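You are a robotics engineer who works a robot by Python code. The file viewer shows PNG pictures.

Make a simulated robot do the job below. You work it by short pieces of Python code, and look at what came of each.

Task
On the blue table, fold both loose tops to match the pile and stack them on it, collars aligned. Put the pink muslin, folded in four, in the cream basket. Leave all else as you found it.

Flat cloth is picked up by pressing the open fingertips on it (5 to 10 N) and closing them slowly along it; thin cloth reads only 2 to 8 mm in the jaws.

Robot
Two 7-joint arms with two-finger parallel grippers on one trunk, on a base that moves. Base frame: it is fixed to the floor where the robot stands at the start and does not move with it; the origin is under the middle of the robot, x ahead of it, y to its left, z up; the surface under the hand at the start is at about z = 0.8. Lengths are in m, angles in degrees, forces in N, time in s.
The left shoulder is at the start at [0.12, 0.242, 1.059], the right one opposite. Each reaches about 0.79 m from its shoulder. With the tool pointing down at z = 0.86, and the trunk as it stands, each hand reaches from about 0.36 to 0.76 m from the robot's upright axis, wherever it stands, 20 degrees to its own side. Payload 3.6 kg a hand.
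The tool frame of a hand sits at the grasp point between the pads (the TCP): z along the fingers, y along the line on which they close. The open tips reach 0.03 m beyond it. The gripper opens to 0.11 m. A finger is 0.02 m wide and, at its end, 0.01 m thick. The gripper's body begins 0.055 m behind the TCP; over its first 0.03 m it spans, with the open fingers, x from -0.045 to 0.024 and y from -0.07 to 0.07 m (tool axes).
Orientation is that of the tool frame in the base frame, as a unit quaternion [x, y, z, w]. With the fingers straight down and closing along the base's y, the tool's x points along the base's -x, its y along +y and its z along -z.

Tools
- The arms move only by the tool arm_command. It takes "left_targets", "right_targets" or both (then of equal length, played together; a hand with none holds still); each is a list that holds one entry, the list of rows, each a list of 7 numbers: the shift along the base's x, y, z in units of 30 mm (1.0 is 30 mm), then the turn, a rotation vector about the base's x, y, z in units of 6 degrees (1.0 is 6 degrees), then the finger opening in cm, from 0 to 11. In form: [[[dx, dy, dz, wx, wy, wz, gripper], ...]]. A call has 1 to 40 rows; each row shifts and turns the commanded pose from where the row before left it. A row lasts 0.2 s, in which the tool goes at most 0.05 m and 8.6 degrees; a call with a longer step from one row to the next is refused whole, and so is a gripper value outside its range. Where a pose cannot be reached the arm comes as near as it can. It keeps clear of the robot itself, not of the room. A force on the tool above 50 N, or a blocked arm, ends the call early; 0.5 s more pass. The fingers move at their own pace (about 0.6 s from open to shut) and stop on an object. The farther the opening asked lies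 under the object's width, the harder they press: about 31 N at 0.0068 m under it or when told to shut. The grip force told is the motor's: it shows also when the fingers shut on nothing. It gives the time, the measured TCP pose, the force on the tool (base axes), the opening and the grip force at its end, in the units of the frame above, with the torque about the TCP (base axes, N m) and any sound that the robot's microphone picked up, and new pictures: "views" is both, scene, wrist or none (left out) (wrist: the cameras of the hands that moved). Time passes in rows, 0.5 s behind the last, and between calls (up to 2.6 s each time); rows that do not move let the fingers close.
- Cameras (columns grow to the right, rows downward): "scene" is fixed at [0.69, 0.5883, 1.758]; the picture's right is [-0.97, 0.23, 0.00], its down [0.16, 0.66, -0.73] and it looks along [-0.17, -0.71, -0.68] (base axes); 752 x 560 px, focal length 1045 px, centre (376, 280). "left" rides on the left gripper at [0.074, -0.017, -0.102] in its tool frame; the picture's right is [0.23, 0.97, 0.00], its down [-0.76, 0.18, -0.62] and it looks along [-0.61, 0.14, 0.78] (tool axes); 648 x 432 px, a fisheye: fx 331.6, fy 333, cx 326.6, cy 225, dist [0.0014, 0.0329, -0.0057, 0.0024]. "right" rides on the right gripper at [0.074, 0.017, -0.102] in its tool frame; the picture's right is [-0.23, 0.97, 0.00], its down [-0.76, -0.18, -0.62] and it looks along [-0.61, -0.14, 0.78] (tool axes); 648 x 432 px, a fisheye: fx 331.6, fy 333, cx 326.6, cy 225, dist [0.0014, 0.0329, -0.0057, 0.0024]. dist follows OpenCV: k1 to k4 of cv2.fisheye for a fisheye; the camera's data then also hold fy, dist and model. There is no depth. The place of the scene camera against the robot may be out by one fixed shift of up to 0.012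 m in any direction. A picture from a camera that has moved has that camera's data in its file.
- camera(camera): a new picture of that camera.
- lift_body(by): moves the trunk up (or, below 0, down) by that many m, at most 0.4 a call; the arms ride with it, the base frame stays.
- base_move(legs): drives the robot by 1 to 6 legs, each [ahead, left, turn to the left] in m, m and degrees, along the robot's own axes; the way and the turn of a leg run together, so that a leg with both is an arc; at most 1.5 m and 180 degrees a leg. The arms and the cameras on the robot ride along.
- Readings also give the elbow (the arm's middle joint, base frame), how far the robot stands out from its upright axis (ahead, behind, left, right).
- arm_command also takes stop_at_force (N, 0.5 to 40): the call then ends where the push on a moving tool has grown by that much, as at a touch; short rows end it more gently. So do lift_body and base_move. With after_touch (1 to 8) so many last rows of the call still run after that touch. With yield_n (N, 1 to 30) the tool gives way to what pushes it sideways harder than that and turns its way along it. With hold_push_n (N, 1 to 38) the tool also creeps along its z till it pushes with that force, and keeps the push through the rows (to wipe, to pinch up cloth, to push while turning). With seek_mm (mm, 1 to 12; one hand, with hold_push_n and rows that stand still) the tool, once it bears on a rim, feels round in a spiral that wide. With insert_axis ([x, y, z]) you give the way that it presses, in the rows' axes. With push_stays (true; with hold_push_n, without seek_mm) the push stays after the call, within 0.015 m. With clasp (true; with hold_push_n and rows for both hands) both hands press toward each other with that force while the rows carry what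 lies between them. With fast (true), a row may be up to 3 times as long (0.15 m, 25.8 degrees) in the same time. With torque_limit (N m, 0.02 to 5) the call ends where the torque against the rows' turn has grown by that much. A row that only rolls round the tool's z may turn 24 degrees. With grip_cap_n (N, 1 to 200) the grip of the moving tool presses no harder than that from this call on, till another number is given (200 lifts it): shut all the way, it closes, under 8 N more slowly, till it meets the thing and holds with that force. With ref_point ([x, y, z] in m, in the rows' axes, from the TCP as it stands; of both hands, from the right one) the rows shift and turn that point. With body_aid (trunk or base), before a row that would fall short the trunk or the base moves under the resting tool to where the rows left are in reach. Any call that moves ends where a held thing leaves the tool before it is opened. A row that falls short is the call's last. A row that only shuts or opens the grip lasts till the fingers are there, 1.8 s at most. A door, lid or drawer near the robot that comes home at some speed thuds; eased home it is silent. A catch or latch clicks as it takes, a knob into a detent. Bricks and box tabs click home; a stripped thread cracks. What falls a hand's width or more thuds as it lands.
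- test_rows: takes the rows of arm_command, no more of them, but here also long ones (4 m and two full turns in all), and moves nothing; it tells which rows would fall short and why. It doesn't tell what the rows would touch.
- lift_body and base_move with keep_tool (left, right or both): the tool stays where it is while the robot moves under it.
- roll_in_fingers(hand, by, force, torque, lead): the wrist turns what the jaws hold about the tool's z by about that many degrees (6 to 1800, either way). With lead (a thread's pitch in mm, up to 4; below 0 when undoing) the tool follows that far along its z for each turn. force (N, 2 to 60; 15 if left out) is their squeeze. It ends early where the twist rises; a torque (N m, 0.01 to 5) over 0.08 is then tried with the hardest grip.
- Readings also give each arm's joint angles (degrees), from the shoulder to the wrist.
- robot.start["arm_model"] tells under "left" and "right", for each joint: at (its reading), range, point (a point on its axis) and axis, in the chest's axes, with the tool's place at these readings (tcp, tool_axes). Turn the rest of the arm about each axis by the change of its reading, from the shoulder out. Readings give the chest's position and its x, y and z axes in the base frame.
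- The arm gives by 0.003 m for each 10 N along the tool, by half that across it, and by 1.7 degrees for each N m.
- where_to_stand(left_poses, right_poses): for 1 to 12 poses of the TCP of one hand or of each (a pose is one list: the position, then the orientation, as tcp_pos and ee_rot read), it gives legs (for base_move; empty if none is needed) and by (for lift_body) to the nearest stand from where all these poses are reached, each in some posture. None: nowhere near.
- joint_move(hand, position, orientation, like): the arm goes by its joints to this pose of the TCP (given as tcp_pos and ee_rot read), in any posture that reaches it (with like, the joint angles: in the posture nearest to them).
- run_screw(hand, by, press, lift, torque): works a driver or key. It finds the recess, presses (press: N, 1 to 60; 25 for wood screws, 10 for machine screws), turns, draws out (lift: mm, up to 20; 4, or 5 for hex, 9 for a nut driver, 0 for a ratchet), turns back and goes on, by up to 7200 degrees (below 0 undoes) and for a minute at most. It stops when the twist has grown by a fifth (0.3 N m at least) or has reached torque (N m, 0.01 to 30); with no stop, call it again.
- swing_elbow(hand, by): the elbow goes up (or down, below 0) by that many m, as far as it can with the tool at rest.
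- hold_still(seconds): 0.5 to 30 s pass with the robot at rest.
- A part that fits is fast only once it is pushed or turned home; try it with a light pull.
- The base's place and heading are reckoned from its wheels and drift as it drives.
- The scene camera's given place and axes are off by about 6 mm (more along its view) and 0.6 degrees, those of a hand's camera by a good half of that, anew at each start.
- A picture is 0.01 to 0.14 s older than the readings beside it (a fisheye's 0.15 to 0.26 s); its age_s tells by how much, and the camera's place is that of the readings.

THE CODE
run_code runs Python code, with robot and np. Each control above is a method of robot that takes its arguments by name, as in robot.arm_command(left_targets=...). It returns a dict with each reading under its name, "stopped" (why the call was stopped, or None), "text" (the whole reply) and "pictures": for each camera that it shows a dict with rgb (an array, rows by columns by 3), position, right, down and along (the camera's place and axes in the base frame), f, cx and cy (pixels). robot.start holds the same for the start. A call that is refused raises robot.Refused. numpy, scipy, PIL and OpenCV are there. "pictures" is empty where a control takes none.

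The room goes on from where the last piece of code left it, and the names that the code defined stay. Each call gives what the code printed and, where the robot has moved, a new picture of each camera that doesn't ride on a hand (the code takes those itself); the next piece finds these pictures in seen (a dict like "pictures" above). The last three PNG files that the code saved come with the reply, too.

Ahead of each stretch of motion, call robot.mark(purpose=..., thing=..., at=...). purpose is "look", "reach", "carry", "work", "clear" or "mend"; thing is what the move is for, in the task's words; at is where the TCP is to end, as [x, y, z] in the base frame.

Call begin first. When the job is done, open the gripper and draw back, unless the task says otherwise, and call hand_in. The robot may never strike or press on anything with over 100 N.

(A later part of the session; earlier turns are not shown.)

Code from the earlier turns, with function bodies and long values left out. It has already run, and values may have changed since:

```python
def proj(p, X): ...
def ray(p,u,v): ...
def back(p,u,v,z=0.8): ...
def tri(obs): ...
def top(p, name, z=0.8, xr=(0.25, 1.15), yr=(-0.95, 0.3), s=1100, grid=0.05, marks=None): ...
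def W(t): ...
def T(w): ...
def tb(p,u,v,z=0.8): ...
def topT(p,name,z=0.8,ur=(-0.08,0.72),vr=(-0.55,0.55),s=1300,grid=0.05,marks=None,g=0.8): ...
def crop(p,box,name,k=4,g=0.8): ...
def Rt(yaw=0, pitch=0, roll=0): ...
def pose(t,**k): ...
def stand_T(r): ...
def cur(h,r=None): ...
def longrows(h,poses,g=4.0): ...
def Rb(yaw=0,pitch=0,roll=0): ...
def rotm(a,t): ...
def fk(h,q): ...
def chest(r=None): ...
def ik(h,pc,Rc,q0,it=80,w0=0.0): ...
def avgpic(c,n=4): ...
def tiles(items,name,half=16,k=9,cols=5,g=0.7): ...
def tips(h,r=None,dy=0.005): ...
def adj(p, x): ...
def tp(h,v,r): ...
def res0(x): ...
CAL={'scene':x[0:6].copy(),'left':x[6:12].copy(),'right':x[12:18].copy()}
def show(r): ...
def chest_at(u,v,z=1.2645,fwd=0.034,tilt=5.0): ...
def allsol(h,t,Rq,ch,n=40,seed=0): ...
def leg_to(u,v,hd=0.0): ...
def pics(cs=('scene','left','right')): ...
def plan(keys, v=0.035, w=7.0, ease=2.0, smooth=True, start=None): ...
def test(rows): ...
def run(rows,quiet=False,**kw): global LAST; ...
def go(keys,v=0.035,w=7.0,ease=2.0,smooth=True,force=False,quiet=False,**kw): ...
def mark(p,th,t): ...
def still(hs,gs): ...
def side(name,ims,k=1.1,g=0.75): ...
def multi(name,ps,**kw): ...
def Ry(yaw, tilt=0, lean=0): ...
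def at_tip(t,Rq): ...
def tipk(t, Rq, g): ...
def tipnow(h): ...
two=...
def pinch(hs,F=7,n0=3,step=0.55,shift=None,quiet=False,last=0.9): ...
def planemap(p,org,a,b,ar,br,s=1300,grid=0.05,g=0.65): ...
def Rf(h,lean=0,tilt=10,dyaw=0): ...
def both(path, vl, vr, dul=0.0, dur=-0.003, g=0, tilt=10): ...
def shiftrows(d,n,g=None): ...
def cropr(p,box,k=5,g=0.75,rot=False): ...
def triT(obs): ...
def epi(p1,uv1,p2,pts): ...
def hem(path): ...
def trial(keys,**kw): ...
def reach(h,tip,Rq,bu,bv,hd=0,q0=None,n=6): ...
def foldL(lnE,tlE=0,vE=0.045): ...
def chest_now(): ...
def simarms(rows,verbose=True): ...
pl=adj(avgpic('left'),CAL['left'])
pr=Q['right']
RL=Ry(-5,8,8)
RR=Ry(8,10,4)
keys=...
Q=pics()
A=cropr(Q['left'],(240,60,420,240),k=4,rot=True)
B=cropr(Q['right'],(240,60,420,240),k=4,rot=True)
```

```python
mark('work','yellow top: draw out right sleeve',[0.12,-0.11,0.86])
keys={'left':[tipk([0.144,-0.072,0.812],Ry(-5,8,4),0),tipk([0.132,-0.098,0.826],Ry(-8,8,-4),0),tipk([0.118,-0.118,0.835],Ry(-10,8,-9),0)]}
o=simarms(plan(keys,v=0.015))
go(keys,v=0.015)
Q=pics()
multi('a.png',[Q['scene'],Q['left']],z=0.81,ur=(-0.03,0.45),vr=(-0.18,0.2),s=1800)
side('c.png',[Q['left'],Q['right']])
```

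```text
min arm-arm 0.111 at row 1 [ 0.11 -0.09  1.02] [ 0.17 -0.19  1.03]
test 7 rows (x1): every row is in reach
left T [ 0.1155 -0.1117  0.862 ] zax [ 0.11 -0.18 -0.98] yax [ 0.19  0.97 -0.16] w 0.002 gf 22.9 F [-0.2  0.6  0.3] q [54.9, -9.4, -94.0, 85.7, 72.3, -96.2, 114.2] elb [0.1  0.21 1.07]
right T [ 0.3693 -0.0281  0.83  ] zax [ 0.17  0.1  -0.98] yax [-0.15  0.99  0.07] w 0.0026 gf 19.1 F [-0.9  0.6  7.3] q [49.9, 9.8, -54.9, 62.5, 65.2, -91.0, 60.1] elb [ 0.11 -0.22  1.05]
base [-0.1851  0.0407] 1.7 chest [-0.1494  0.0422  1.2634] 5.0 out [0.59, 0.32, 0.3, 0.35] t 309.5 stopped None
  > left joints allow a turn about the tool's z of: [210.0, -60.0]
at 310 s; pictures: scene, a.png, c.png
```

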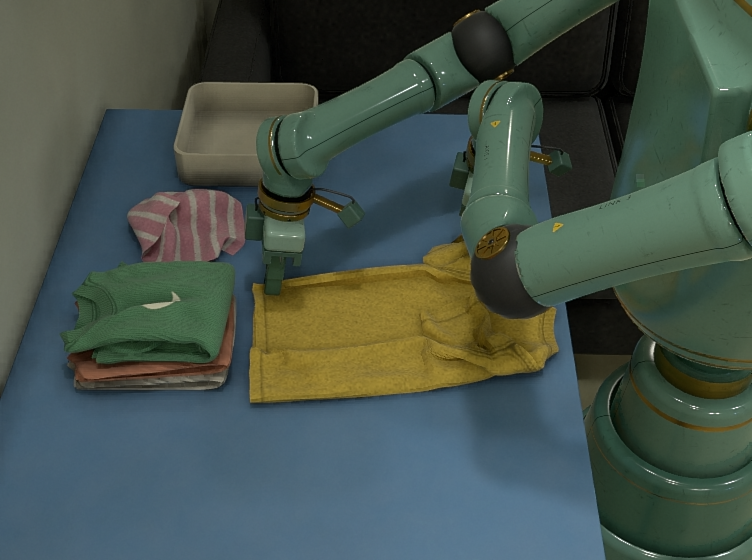

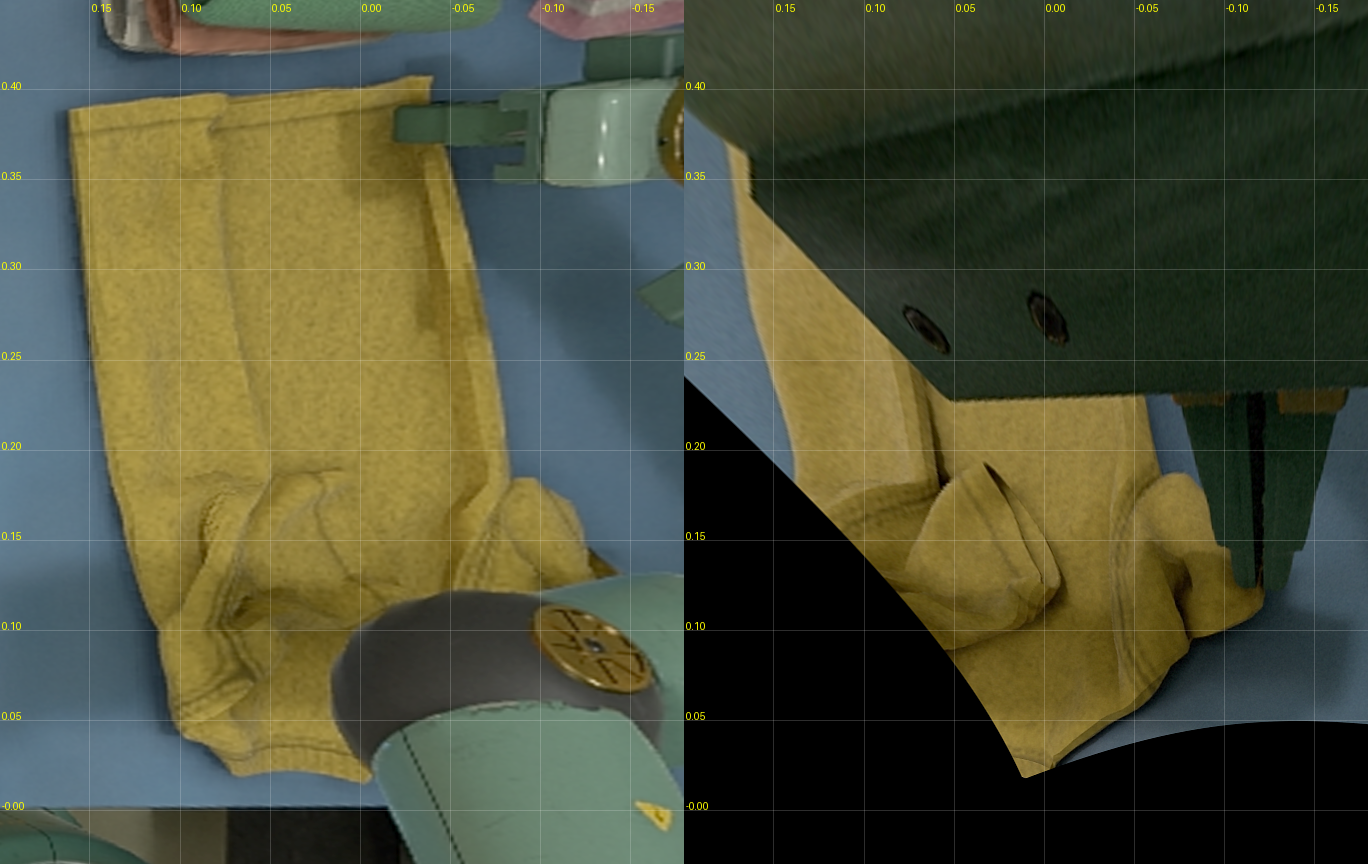

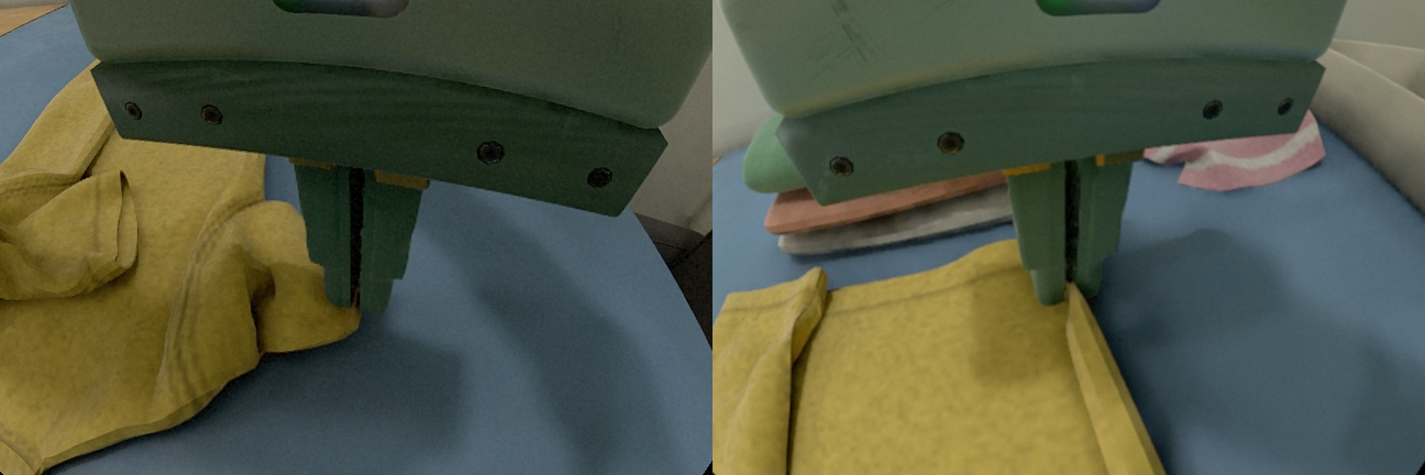

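```python
kL=[tipk([0.118,-0.105,0.868],Ry(-6,8,-3),0),tipk([0.118,-0.058,0.898],Ry(-2,8,0),0),tipk([0.119,-0.005,0.893],Ry(2,8,-5),0),tipk([0.122,0.035,0.865],Ry(4,8,-14),0),tipk([0.124,0.052,0.84],Ry(4,8,-20),0)]
kR=[tipk([0.373,-0.021,0.818],Ry(8,10,2),0),tipk([0.372,-0.006,0.833],Ry(8,10,0),0),tipk([0.369,0.014,0.835],Ry(8,10,-4),0),tipk([0.367,0.034,0.826],Ry(8,10,-9),0),tipk([0.366,0.045,0.815],Ry(8,10,-12),0)]
keys={'left':kL,'right':kR}
o=simarms(plan(keys,v=0.02))
mark('work','yellow top: fold right side',[0.124,0.06,0.868])
go(keys,v=0.02)
Q=pics()
multi('a.png',[Q['scene'],Q['left'],Q['right']],z=0.81,ur=(-0.03,0.45),vr=(-0.12,0.22),s=1500)
side('c.png',[Q['left'],Q['right']])
```

```text
min arm-arm 0.116 at row 3 [ 0.1  -0.09  1.03] [ 0.16 -0.19  1.05]
test 14 rows (x1): every row is in reach
left T [0.1191 0.0615 0.8673] zax [ 0.16 -0.33 -0.93] yax [-0.02  0.94 -0.33] w 0.002 gf 22.2 F [-0.5  0.3  0. ] q [50.2, 28.2, -89.7, 119.8, 61.0, -85.4, 117.9] elb [0.06 0.41 1.06]
right T [0.3597 0.0489 0.8407] zax [ 0.19 -0.18 -0.96] yax [-0.1   0.97 -0.2 ] w 0.0026 gf 19.5 F [ 0.4 -0.2  0.3] q [56.6, -9.0, -62.9, 44.3, 56.7, -100.3, 74.7] elb [ 0.12 -0.12  1.08]
base [-0.1851  0.0407] 1.7 chest [-0.1489  0.0421  1.2634] 5.0 out [0.58, 0.32, 0.42, 0.3] t 312.9 stopped None
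  > left joints allow a turn about the tool's z of: [340.0, -90.0]
  > right joints allow a turn about the tool's z of: [110.0, -250.0]
at 313 s; pictures: scene, a.png, c.png
```

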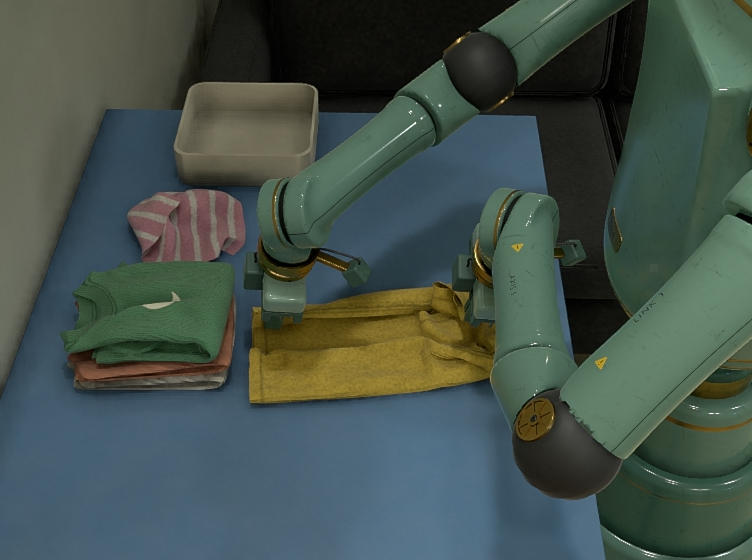

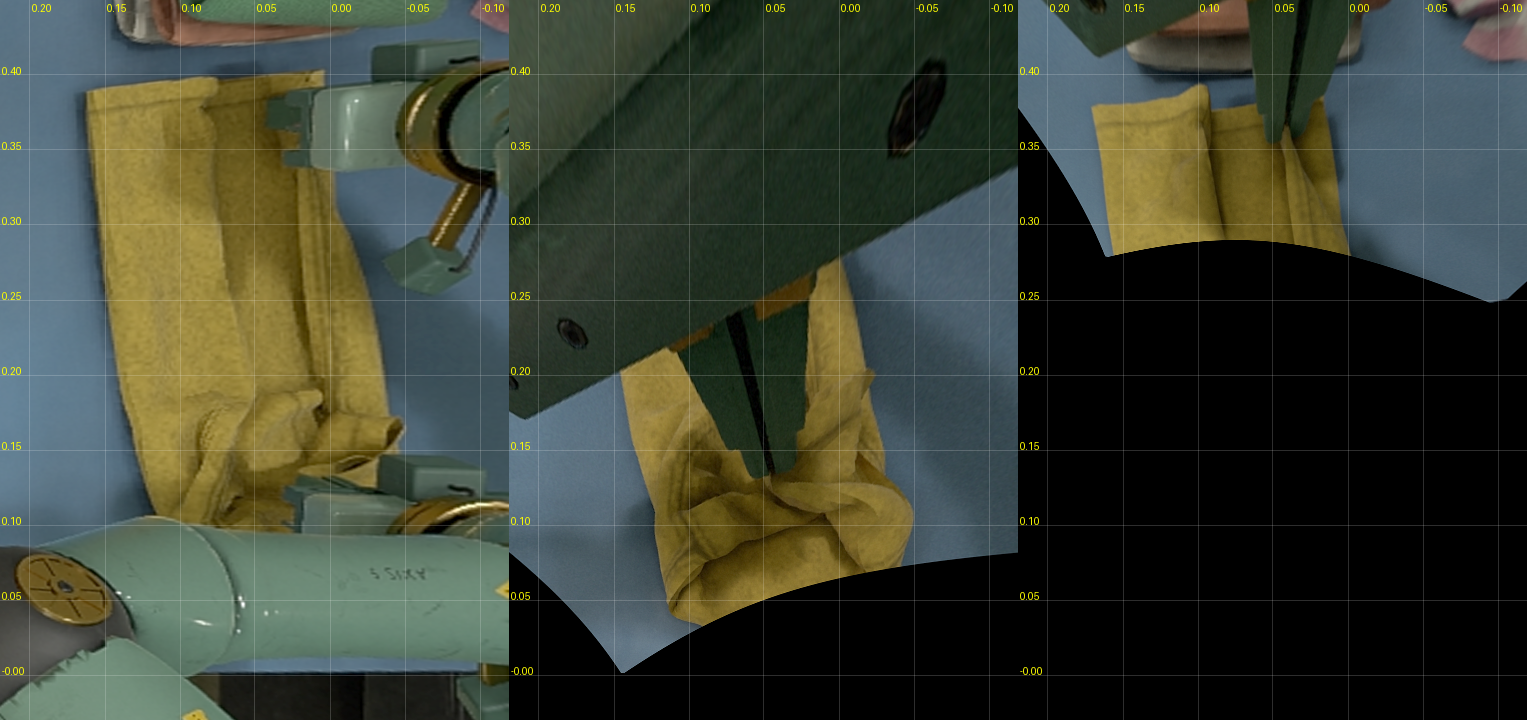

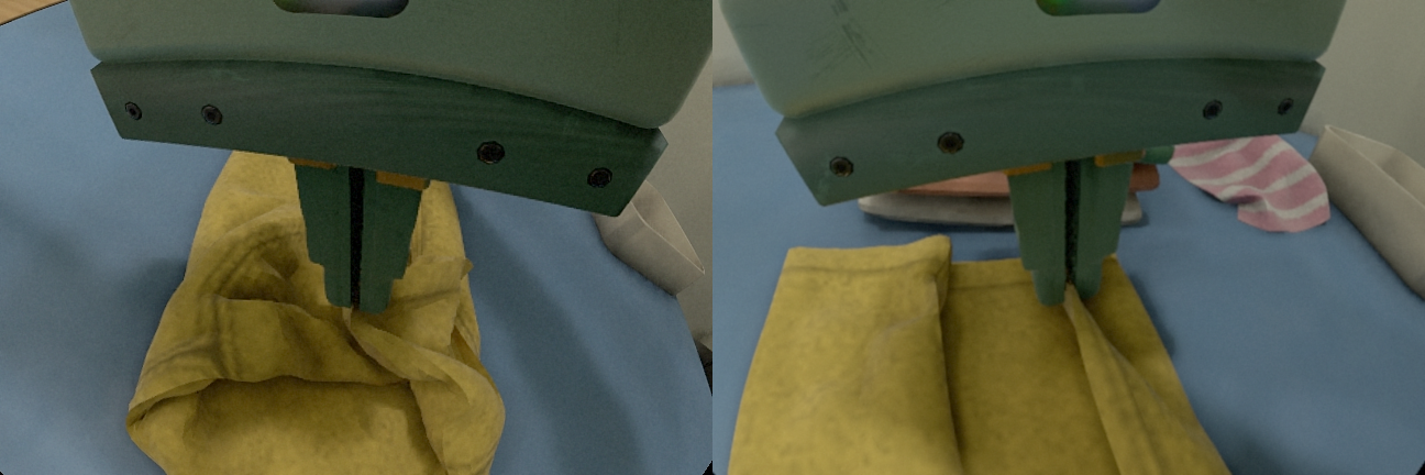

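```python
pl=adj(avgpic('left'),CAL['left']);ps=adj(avgpic('scene'),CAL['scene'])
cropr(pl,(160,0,560,300),k=3,rot=True,g=0.7).save('a.png')
cropr(ps,(350,260,520,410),k=7).save('b.png')
print(triT([(pl,221,188),(ps,437,282)]))
```

```text
(array([ 0.1669, -0.0062,  0.842 ]), [array([-9.8,  3. ]), array([0.9, 4.6])])
at 313 s; pictures: a.png, b.png
```

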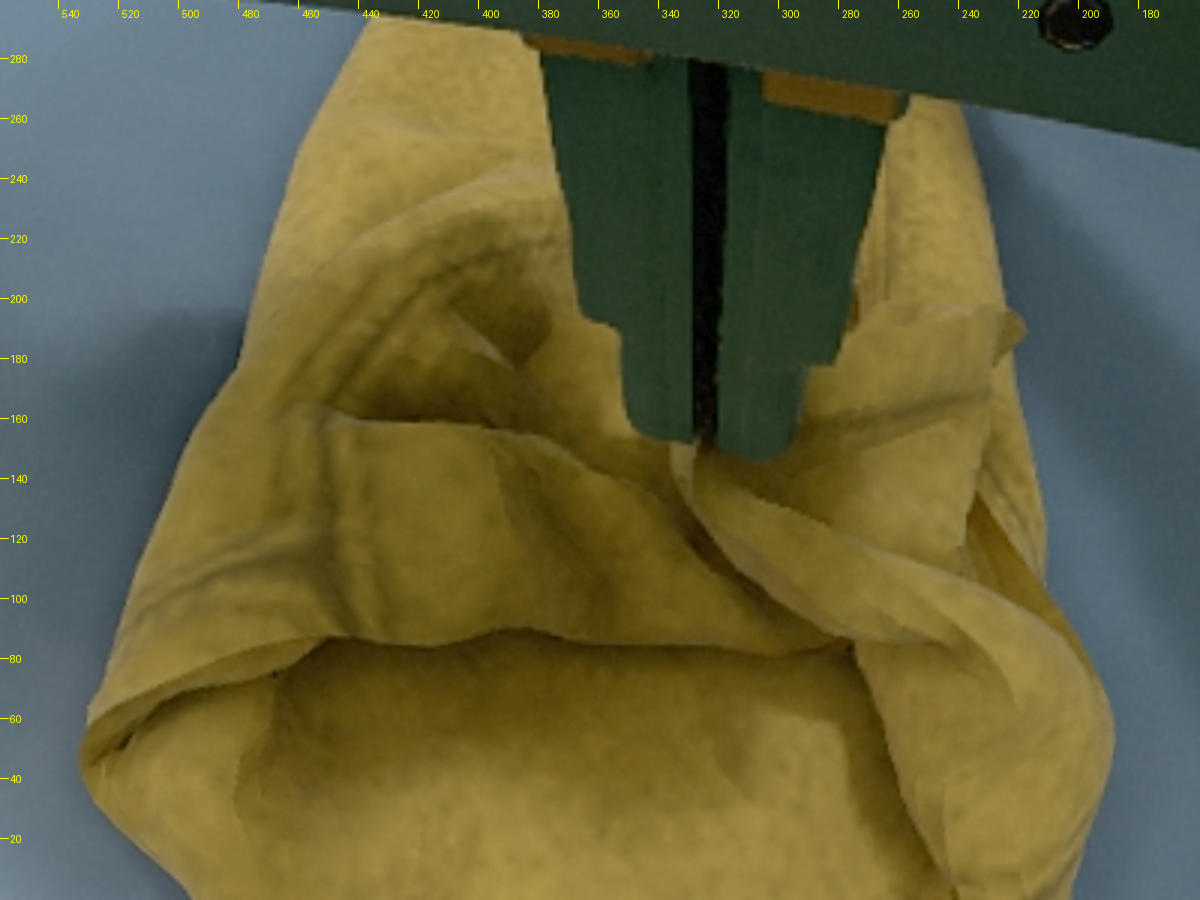

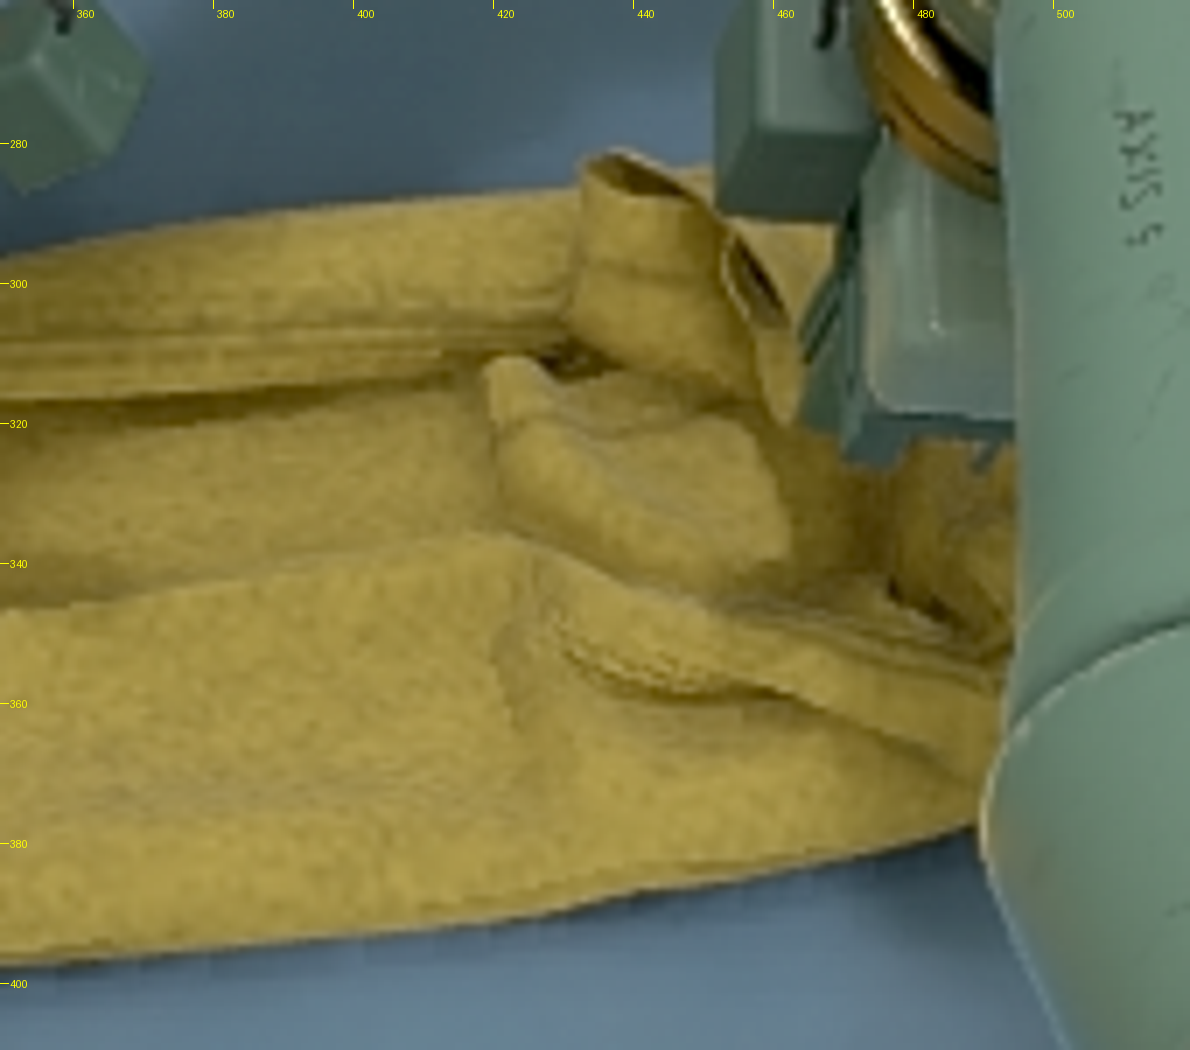

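```python
mark('work','yellow top: fold right side',[0.14,0.10,0.866])
keys={'left':[tipk([0.133,0.074,0.845],Ry(0,8,-24),0),tipk([0.142,0.092,0.84],Ry(-4,8,-28),0)]}
go(keys,v=0.012,quiet=True)
Q=pics()
multi('a.png',[Q['scene'],Q['left']],z=0.815,ur=(-0.03,0.45),vr=(-0.12,0.22),s=2000)
cropr(Q['left'],(120,0,560,300),k=3,rot=True,g=0.7).save('b.png')
```

```text
test 7 rows (x1): every row is in reach
at 315 s; pictures: scene, a.png, b.png
```

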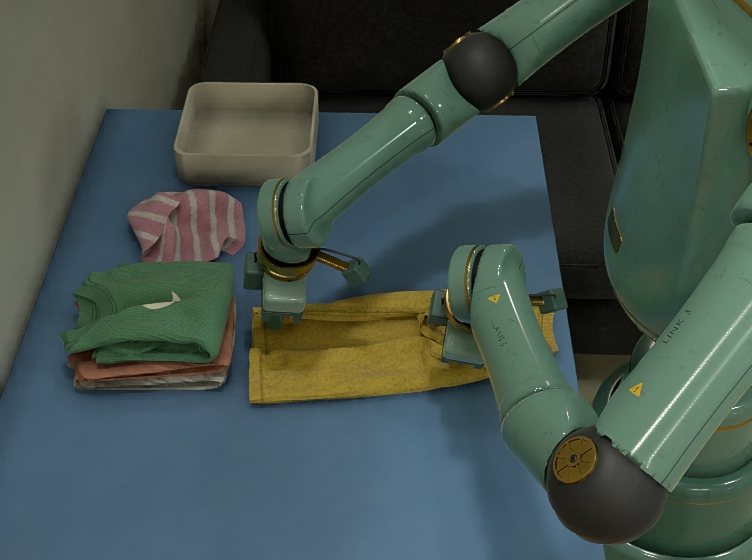

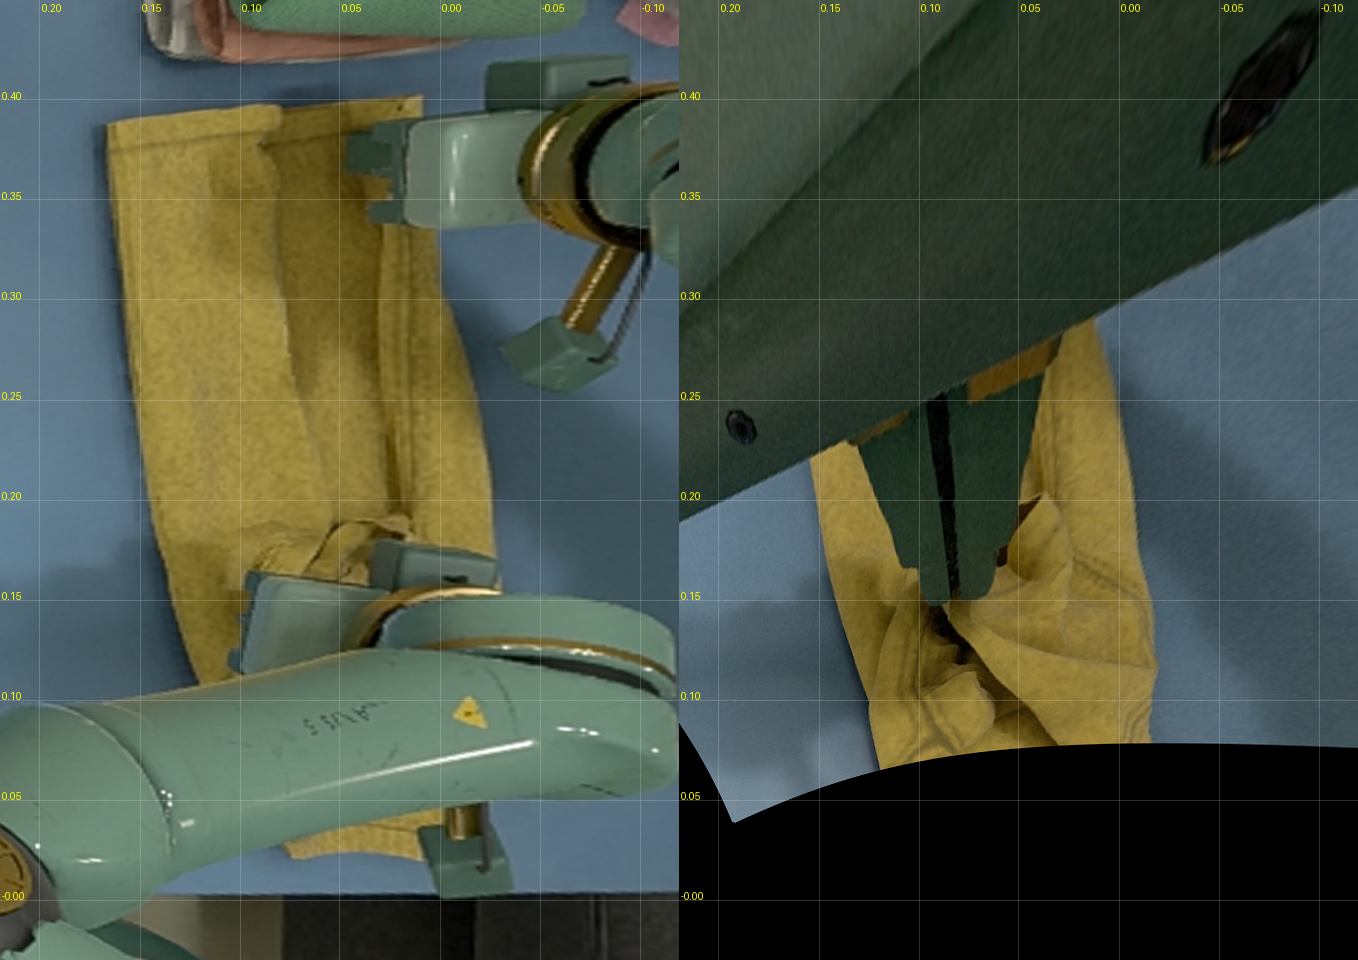

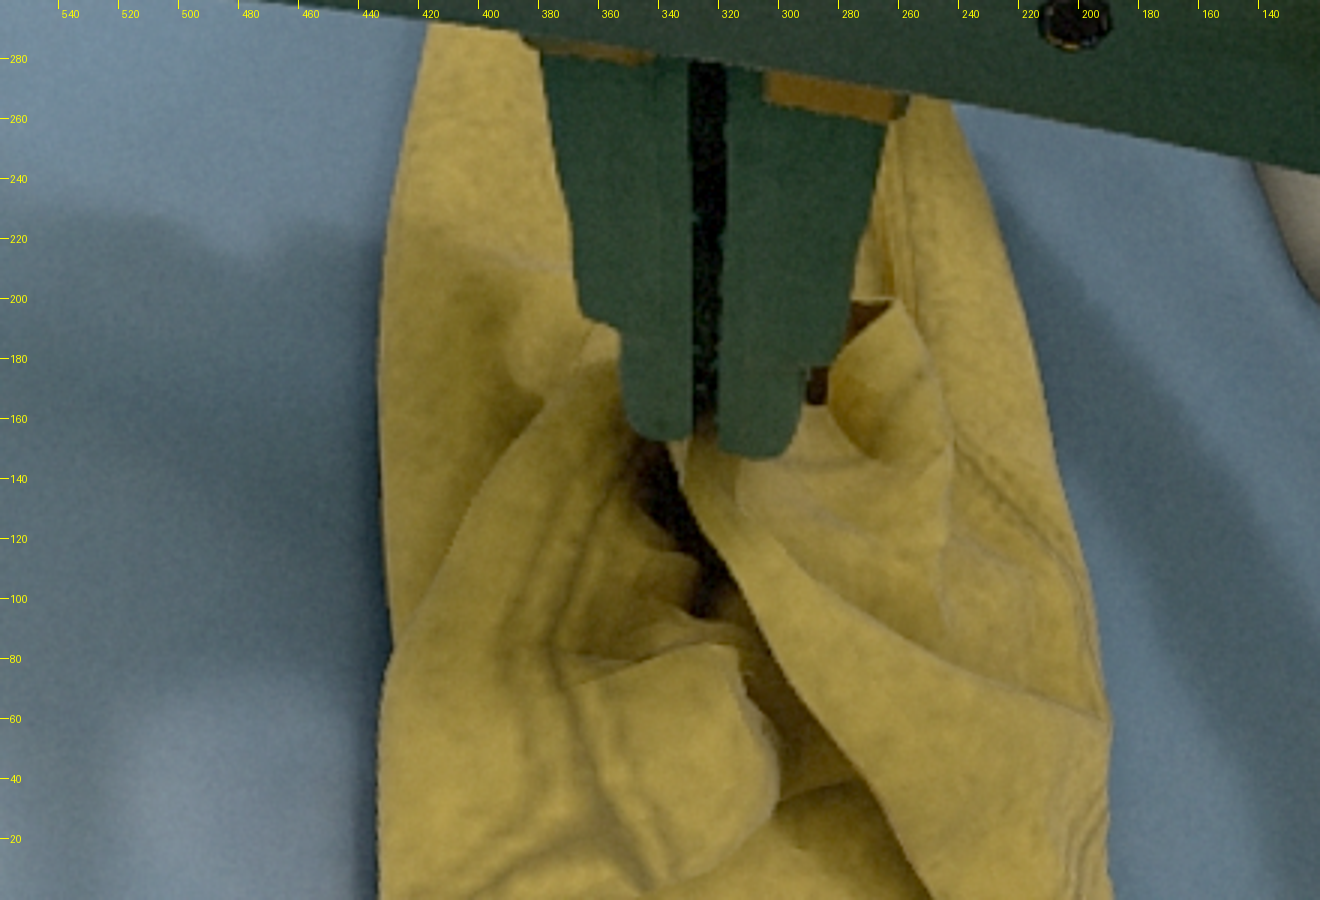

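```python
mark('clear','yellow top: right side folded',[0.16,0.16,0.93])
keys={'left':[tipk([0.14,0.082,0.832],Ry(-4,8,-28),0),tipk([0.141,0.087,0.837],Ry(-4,8,-28),2.0),tipk([0.146,0.098,0.86],Ry(-6,8,-24),2.3),tipk([0.25,0.17,0.915],Ry(-30,6,-6),2.6)],
      'right':[tipk([0.366,0.044,0.812],Ry(8,10,-12),0),tipk([0.366,0.05,0.818],Ry(8,10,-12),2.0),tipk([0.365,0.054,0.842],Ry(10,10,-10),2.3),tipk([0.35,-0.01,0.915],Ry(35,8,0),2.6)]}
o=simarms(plan(keys,v=[0.008,0.003,0.016,0.04]))
go(keys,v=[0.008,0.003,0.016,0.04],w=8)
Q=pics()
multi('a.png',[Q['scene'],Q['left'],Q['right']],z=0.812,ur=(-0.03,0.65),vr=(-0.1,0.23),s=1400)
side('c.png',[Q['left'],Q['right']])
```

```text
min arm-arm 0.148 at row 7 [0.14 0.12 0.91] [0.27 0.06 0.95]
test 12 rows (x1): every row is in reach
left T [0.2491 0.1744 0.9446] zax [ 0.04 -0.15 -0.99] yax [ 0.51  0.85 -0.11] w 0.0241 gf 0.1 F [-0.7  0.5  0.1] q [75.0, 37.1, -88.7, 106.0, 99.4, -90.0, 63.8] elb [0.11 0.46 1.17]
right T [ 0.3469 -0.0121  0.945 ] zax [ 0.11  0.07 -0.99] yax [-0.57  0.82 -0.01] w 0.027 gf 0.0 F [ 0.3 -0.1  0.6] q [55.4, 11.8, -52.2, 80.5, 84.4, -120.8, 56.8] elb [ 0.13 -0.23  1.08]
base [-0.1851  0.0407] 1.7 chest [-0.1489  0.042   1.2635] 5.0 out [0.57, 0.32, 0.46, 0.36] t 317.9 stopped None
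  > left joints allow a turn about the tool's z of: [240.0, -110.0]
  > right joints allow a turn about the tool's z of: [130.0, -230.0]
at 318 s; pictures: scene, a.png, c.png
```

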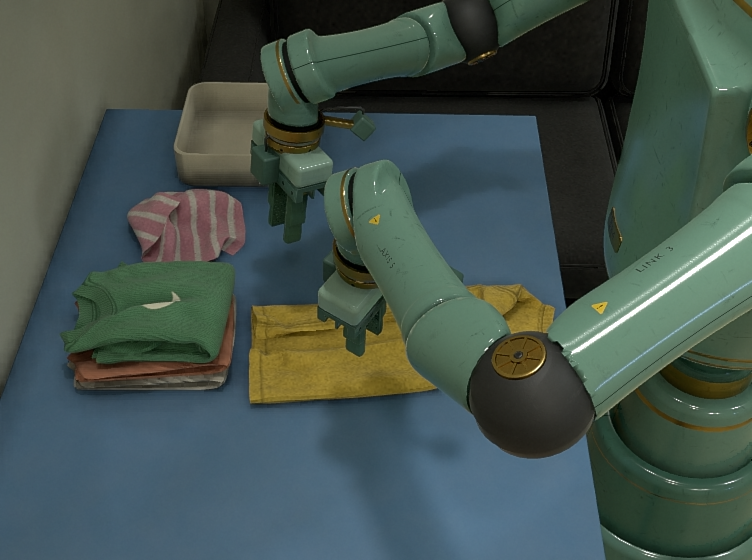

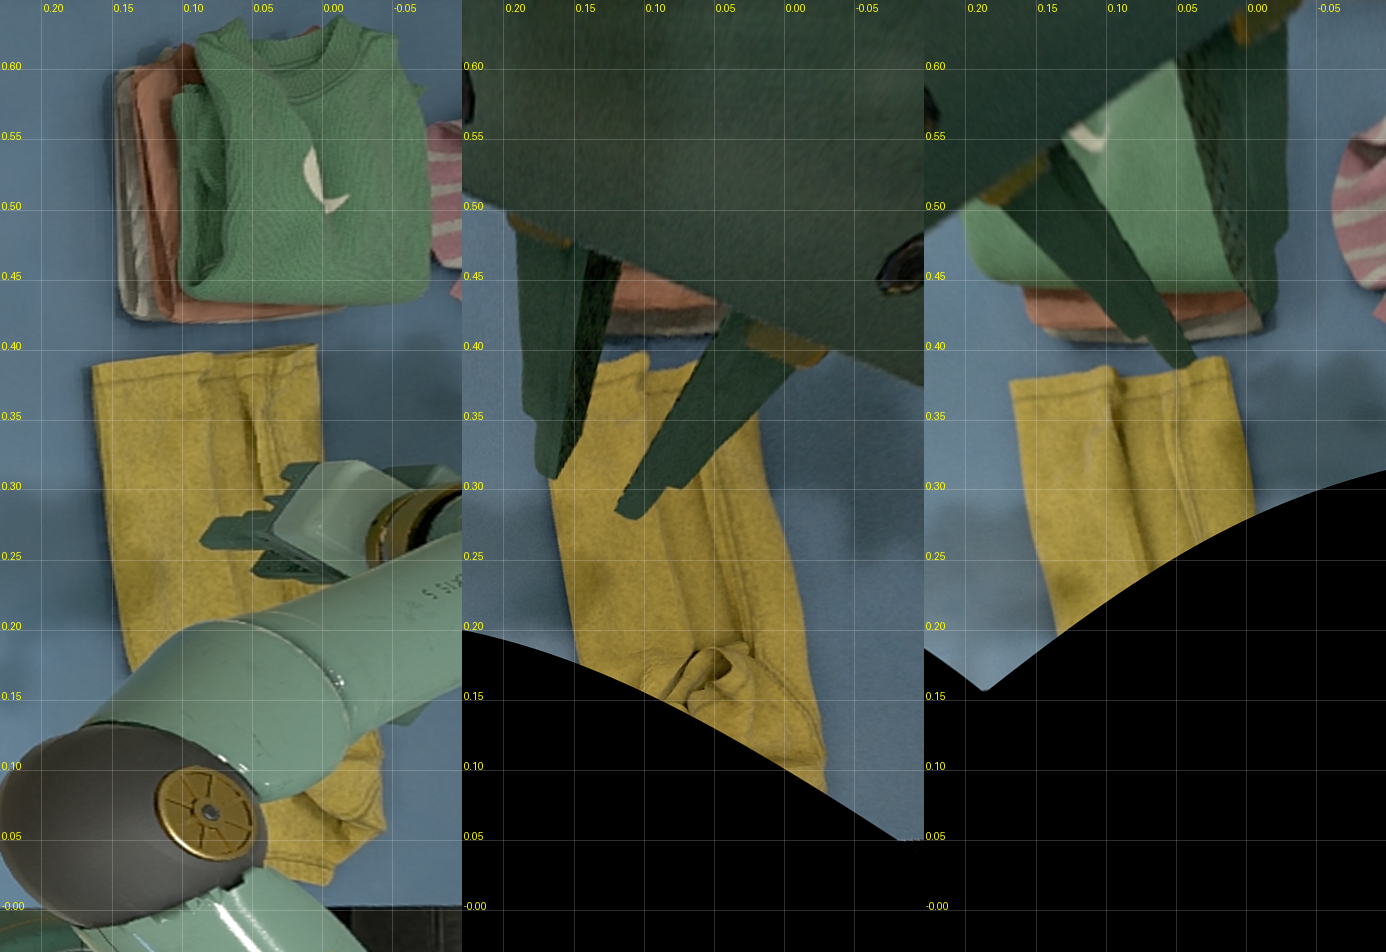

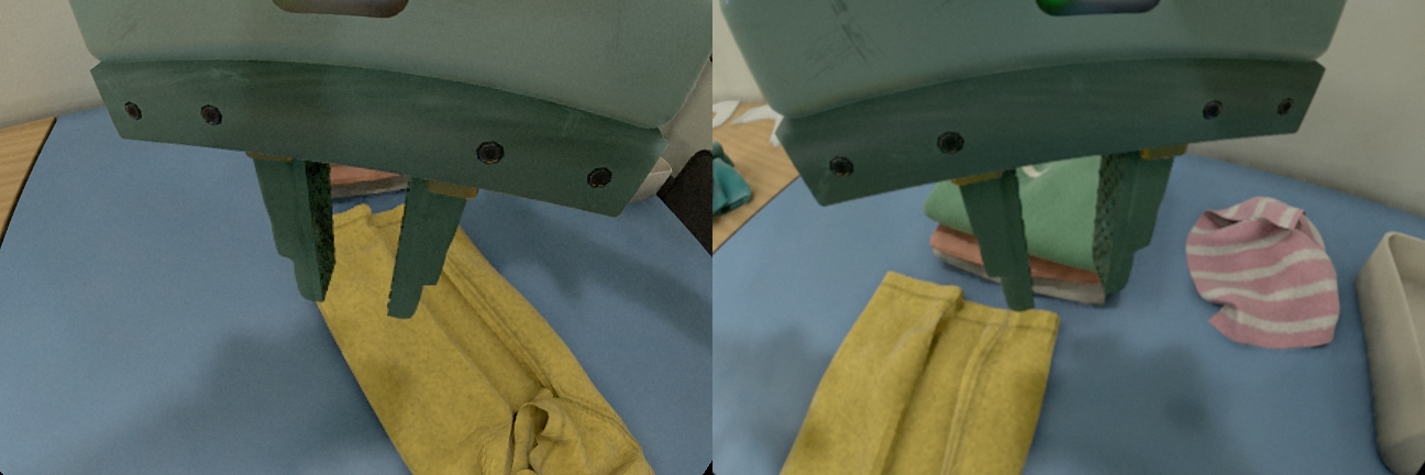

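```python
mark('reach','yellow top: hem corners of the strip',[0.365,0.16,0.875])
leg=leg_to(-0.122,0.06,0.0);print(leg)
LAST=robot.base_move(legs=[leg]);show(LAST)
RL=Ry(0,10,-14);RR=Ry(14,10,14)
keys={'left':[tipk([0.358,0.165,0.85],RL,2.8)],'right':[tipk([0.366,0.012,0.85],RR,2.8)]}
rows=plan(keys,v=0.03);o=simarms(rows);print(np.round(o['left'][-1][0],3),np.round(o['right'][-1][0],3))
test(rows)
```

```text
[0.06341032789794412, 0.01840330728298854, -1.700000000000001]
left T [0.3128 0.1806 0.9449] zax [ 0.03 -0.15 -0.99] yax [ 0.53  0.84 -0.11] w 0.0241 gf 0.0 F [-0.4  0.2  0. ] q [75.0, 37.1, -88.7, 106.1, 99.3, -90.0, 63.9] elb [0.18 0.47 1.17]
right T [ 0.4056 -0.0079  0.9455] zax [ 0.12  0.07 -0.99] yax [-0.55  0.84 -0.01] w 0.027 gf 0.1 F [-0.  -0.3  0.5] q [55.4, 11.7, -52.3, 80.5, 84.4, -120.8, 56.9] elb [ 0.18 -0.22  1.08]
base [-0.1213  0.0598] 0.2 chest [-0.0887  0.0593  1.2636] 5.0 out [0.57, 0.28, 0.46, 0.36] t 319.5 stopped None
min arm-arm 0.169 at row 7 [0.35 0.17 0.88] [0.36 0.   0.88]
[[-0.07   0.233  1.262]
 [-0.07   0.301  1.262]
 [-0.004  0.354  1.223]
 [ 0.167  0.454  1.126]
 [ 0.231  0.389  1.096]
 [ 0.321  0.218  1.06 ]
 [ 0.33   0.205  1.008]
 [ 0.353  0.172  0.879]] [[-0.069 -0.114  1.262]
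 [-0.069 -0.182  1.262]
 [-0.015 -0.206  1.19 ]
 [ 0.13  -0.242  1.027]
 [ 0.209 -0.186  1.022]
 [ 0.343 -0.049  1.06 ]
 [ 0.349 -0.033  1.008]
 [ 0.363  0.004  0.879]]
test 7 rows (x1): every row is in reach
at 319 s; pictures: scene
```

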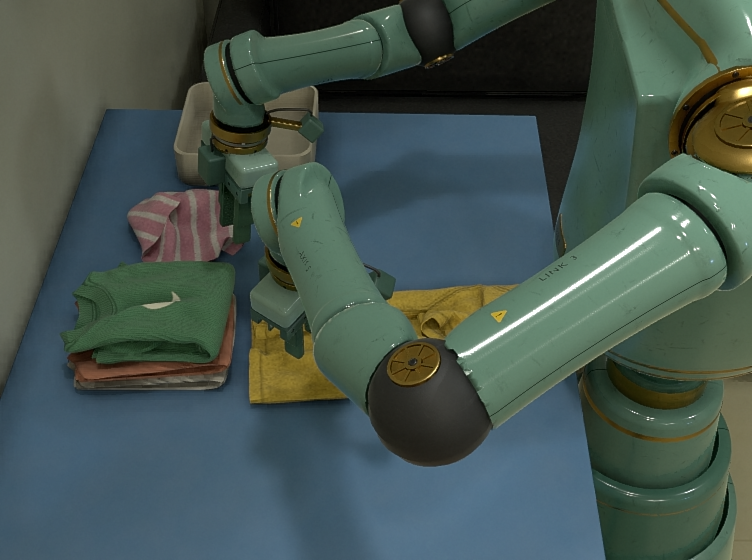

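```python
RL=Ry(6,10,-12);RR=Ry(9,10,12)
keys={'left':[tipk([0.355,0.163,0.845],RL,3.0)],'right':[tipk([0.375,0.012,0.89],Ry(16,10,8),3.0)]}
keys={'left':[tipk([0.34,0.168,0.885],Ry(-10,8,-9),2.8),tipk([0.357,0.163,0.84],RL,3.0)],'right':[tipk([0.38,0.006,0.888],Ry(20,9,6),2.9),tipk([0.366,0.018,0.84],RR,3.0)]}
go(keys,v=0.025,quiet=True)
Q=pics()
multi('a.png',[Q['scene'],Q['left'],Q['right']],z=0.808,ur=(0.25,0.46),vr=(-0.04,0.22),s=2000,grid=0.02,marks=[tipnow('left'),tipnow('right')])
side('c.png',[Q['left'],Q['right']]);print(tipnow('left'),tipnow('right'))
```

```text
test 8 rows (x1): every row is in reach
[0.3578 0.1624 0.8395] [0.3673 0.0181 0.8398]
at 321 s; pictures: scene, a.png, c.png
```

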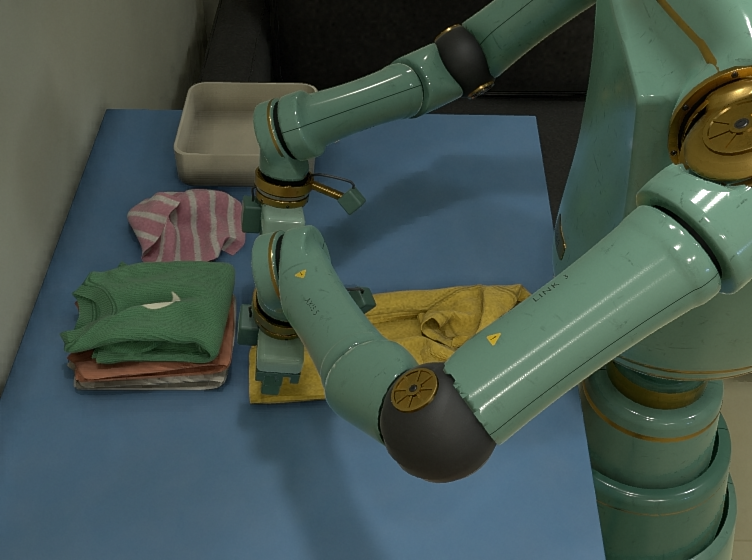

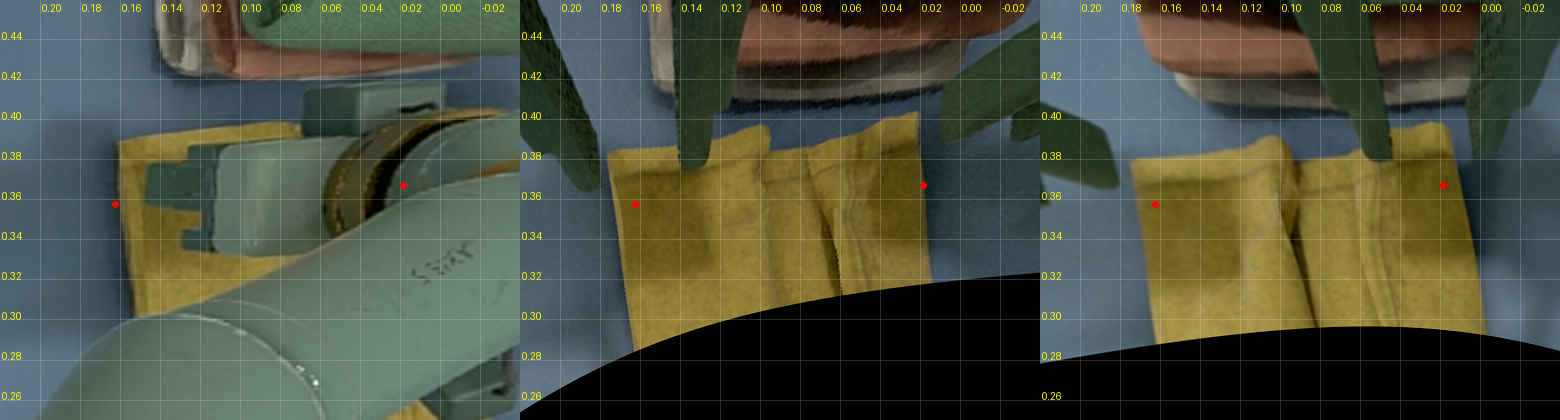

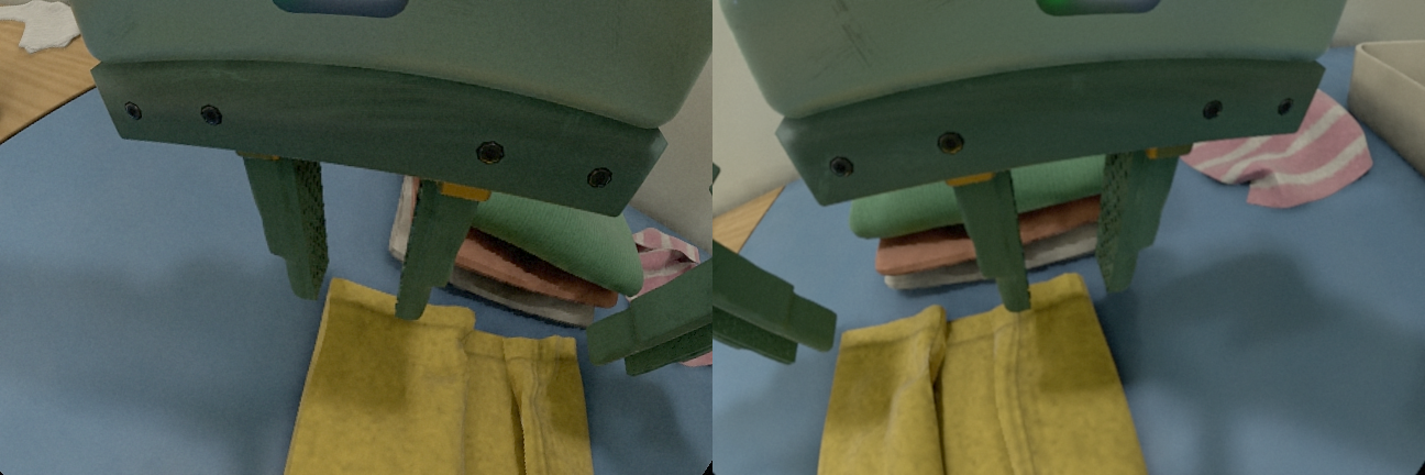

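```python
RL=Ry(7,10,-7);RR=Ry(9,10,7)
keys={'left':[tipk([0.361,0.162,0.822],RL,2.8),tipk([0.362,0.1615,0.811],RL,2.8)],'right':[tipk([0.371,0.022,0.822],RR,2.8),tipk([0.372,0.023,0.811],RR,2.8)]}
go(keys,v=0.015,quiet=True)
Q=pics();A=cropr(Q['left'],(240,60,420,240),k=4,rot=True);B=cropr(Q['right'],(240,60,420,240),k=4,rot=True);two('a.png',A,B)
r=pinch(['left','right'],F=7,n0=4)
Q=pics();A=cropr(Q['left'],(240,60,420,240),k=4,rot=True);B=cropr(Q['right'],(240,60,420,240),k=4,rot=True);two('b.png',A,B)
side('c.png',[Q['left'],Q['right']]);print(tipnow('left'),tipnow('right'))
```

```text
test 4 rows (x1): every row is in reach
left T [0.3579 0.163  0.8318] zax [ 0.19 -0.11 -0.98] yax [-0.1   0.99 -0.13] w 0.0081 gf 3.7 F [-0.6 -2.1  7.1] q [62.7, 26.9, -89.6, 86.7, 75.1, -76.1, 94.1] elb [0.18 0.42 1.11]
right T [0.3683 0.0209 0.8318] zax [ 0.15  0.15 -0.98] yax [-0.17  0.98  0.12] w 0.0035 gf 31.2 F [-0.8 -0.7  7.6] q [41.8, 9.5, -53.6, 77.0, 63.1, -97.8, 68.3] elb [ 0.13 -0.21  1.02]
base [-0.1213  0.0598] 0.2 chest [-0.0888  0.0594  1.2637] 5.0 out [0.53, 0.28, 0.42, 0.35] t 330.0 stopped None
  > left joints allow a turn about the tool's z of: [270.0, -80.0]
  > right joints allow a turn about the tool's z of: [120.0, -250.0]
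[0.3636 0.1598 0.8025] [0.3729 0.0253 0.8025]
at 330 s; pictures: scene, a.png, b.png, c.png
```

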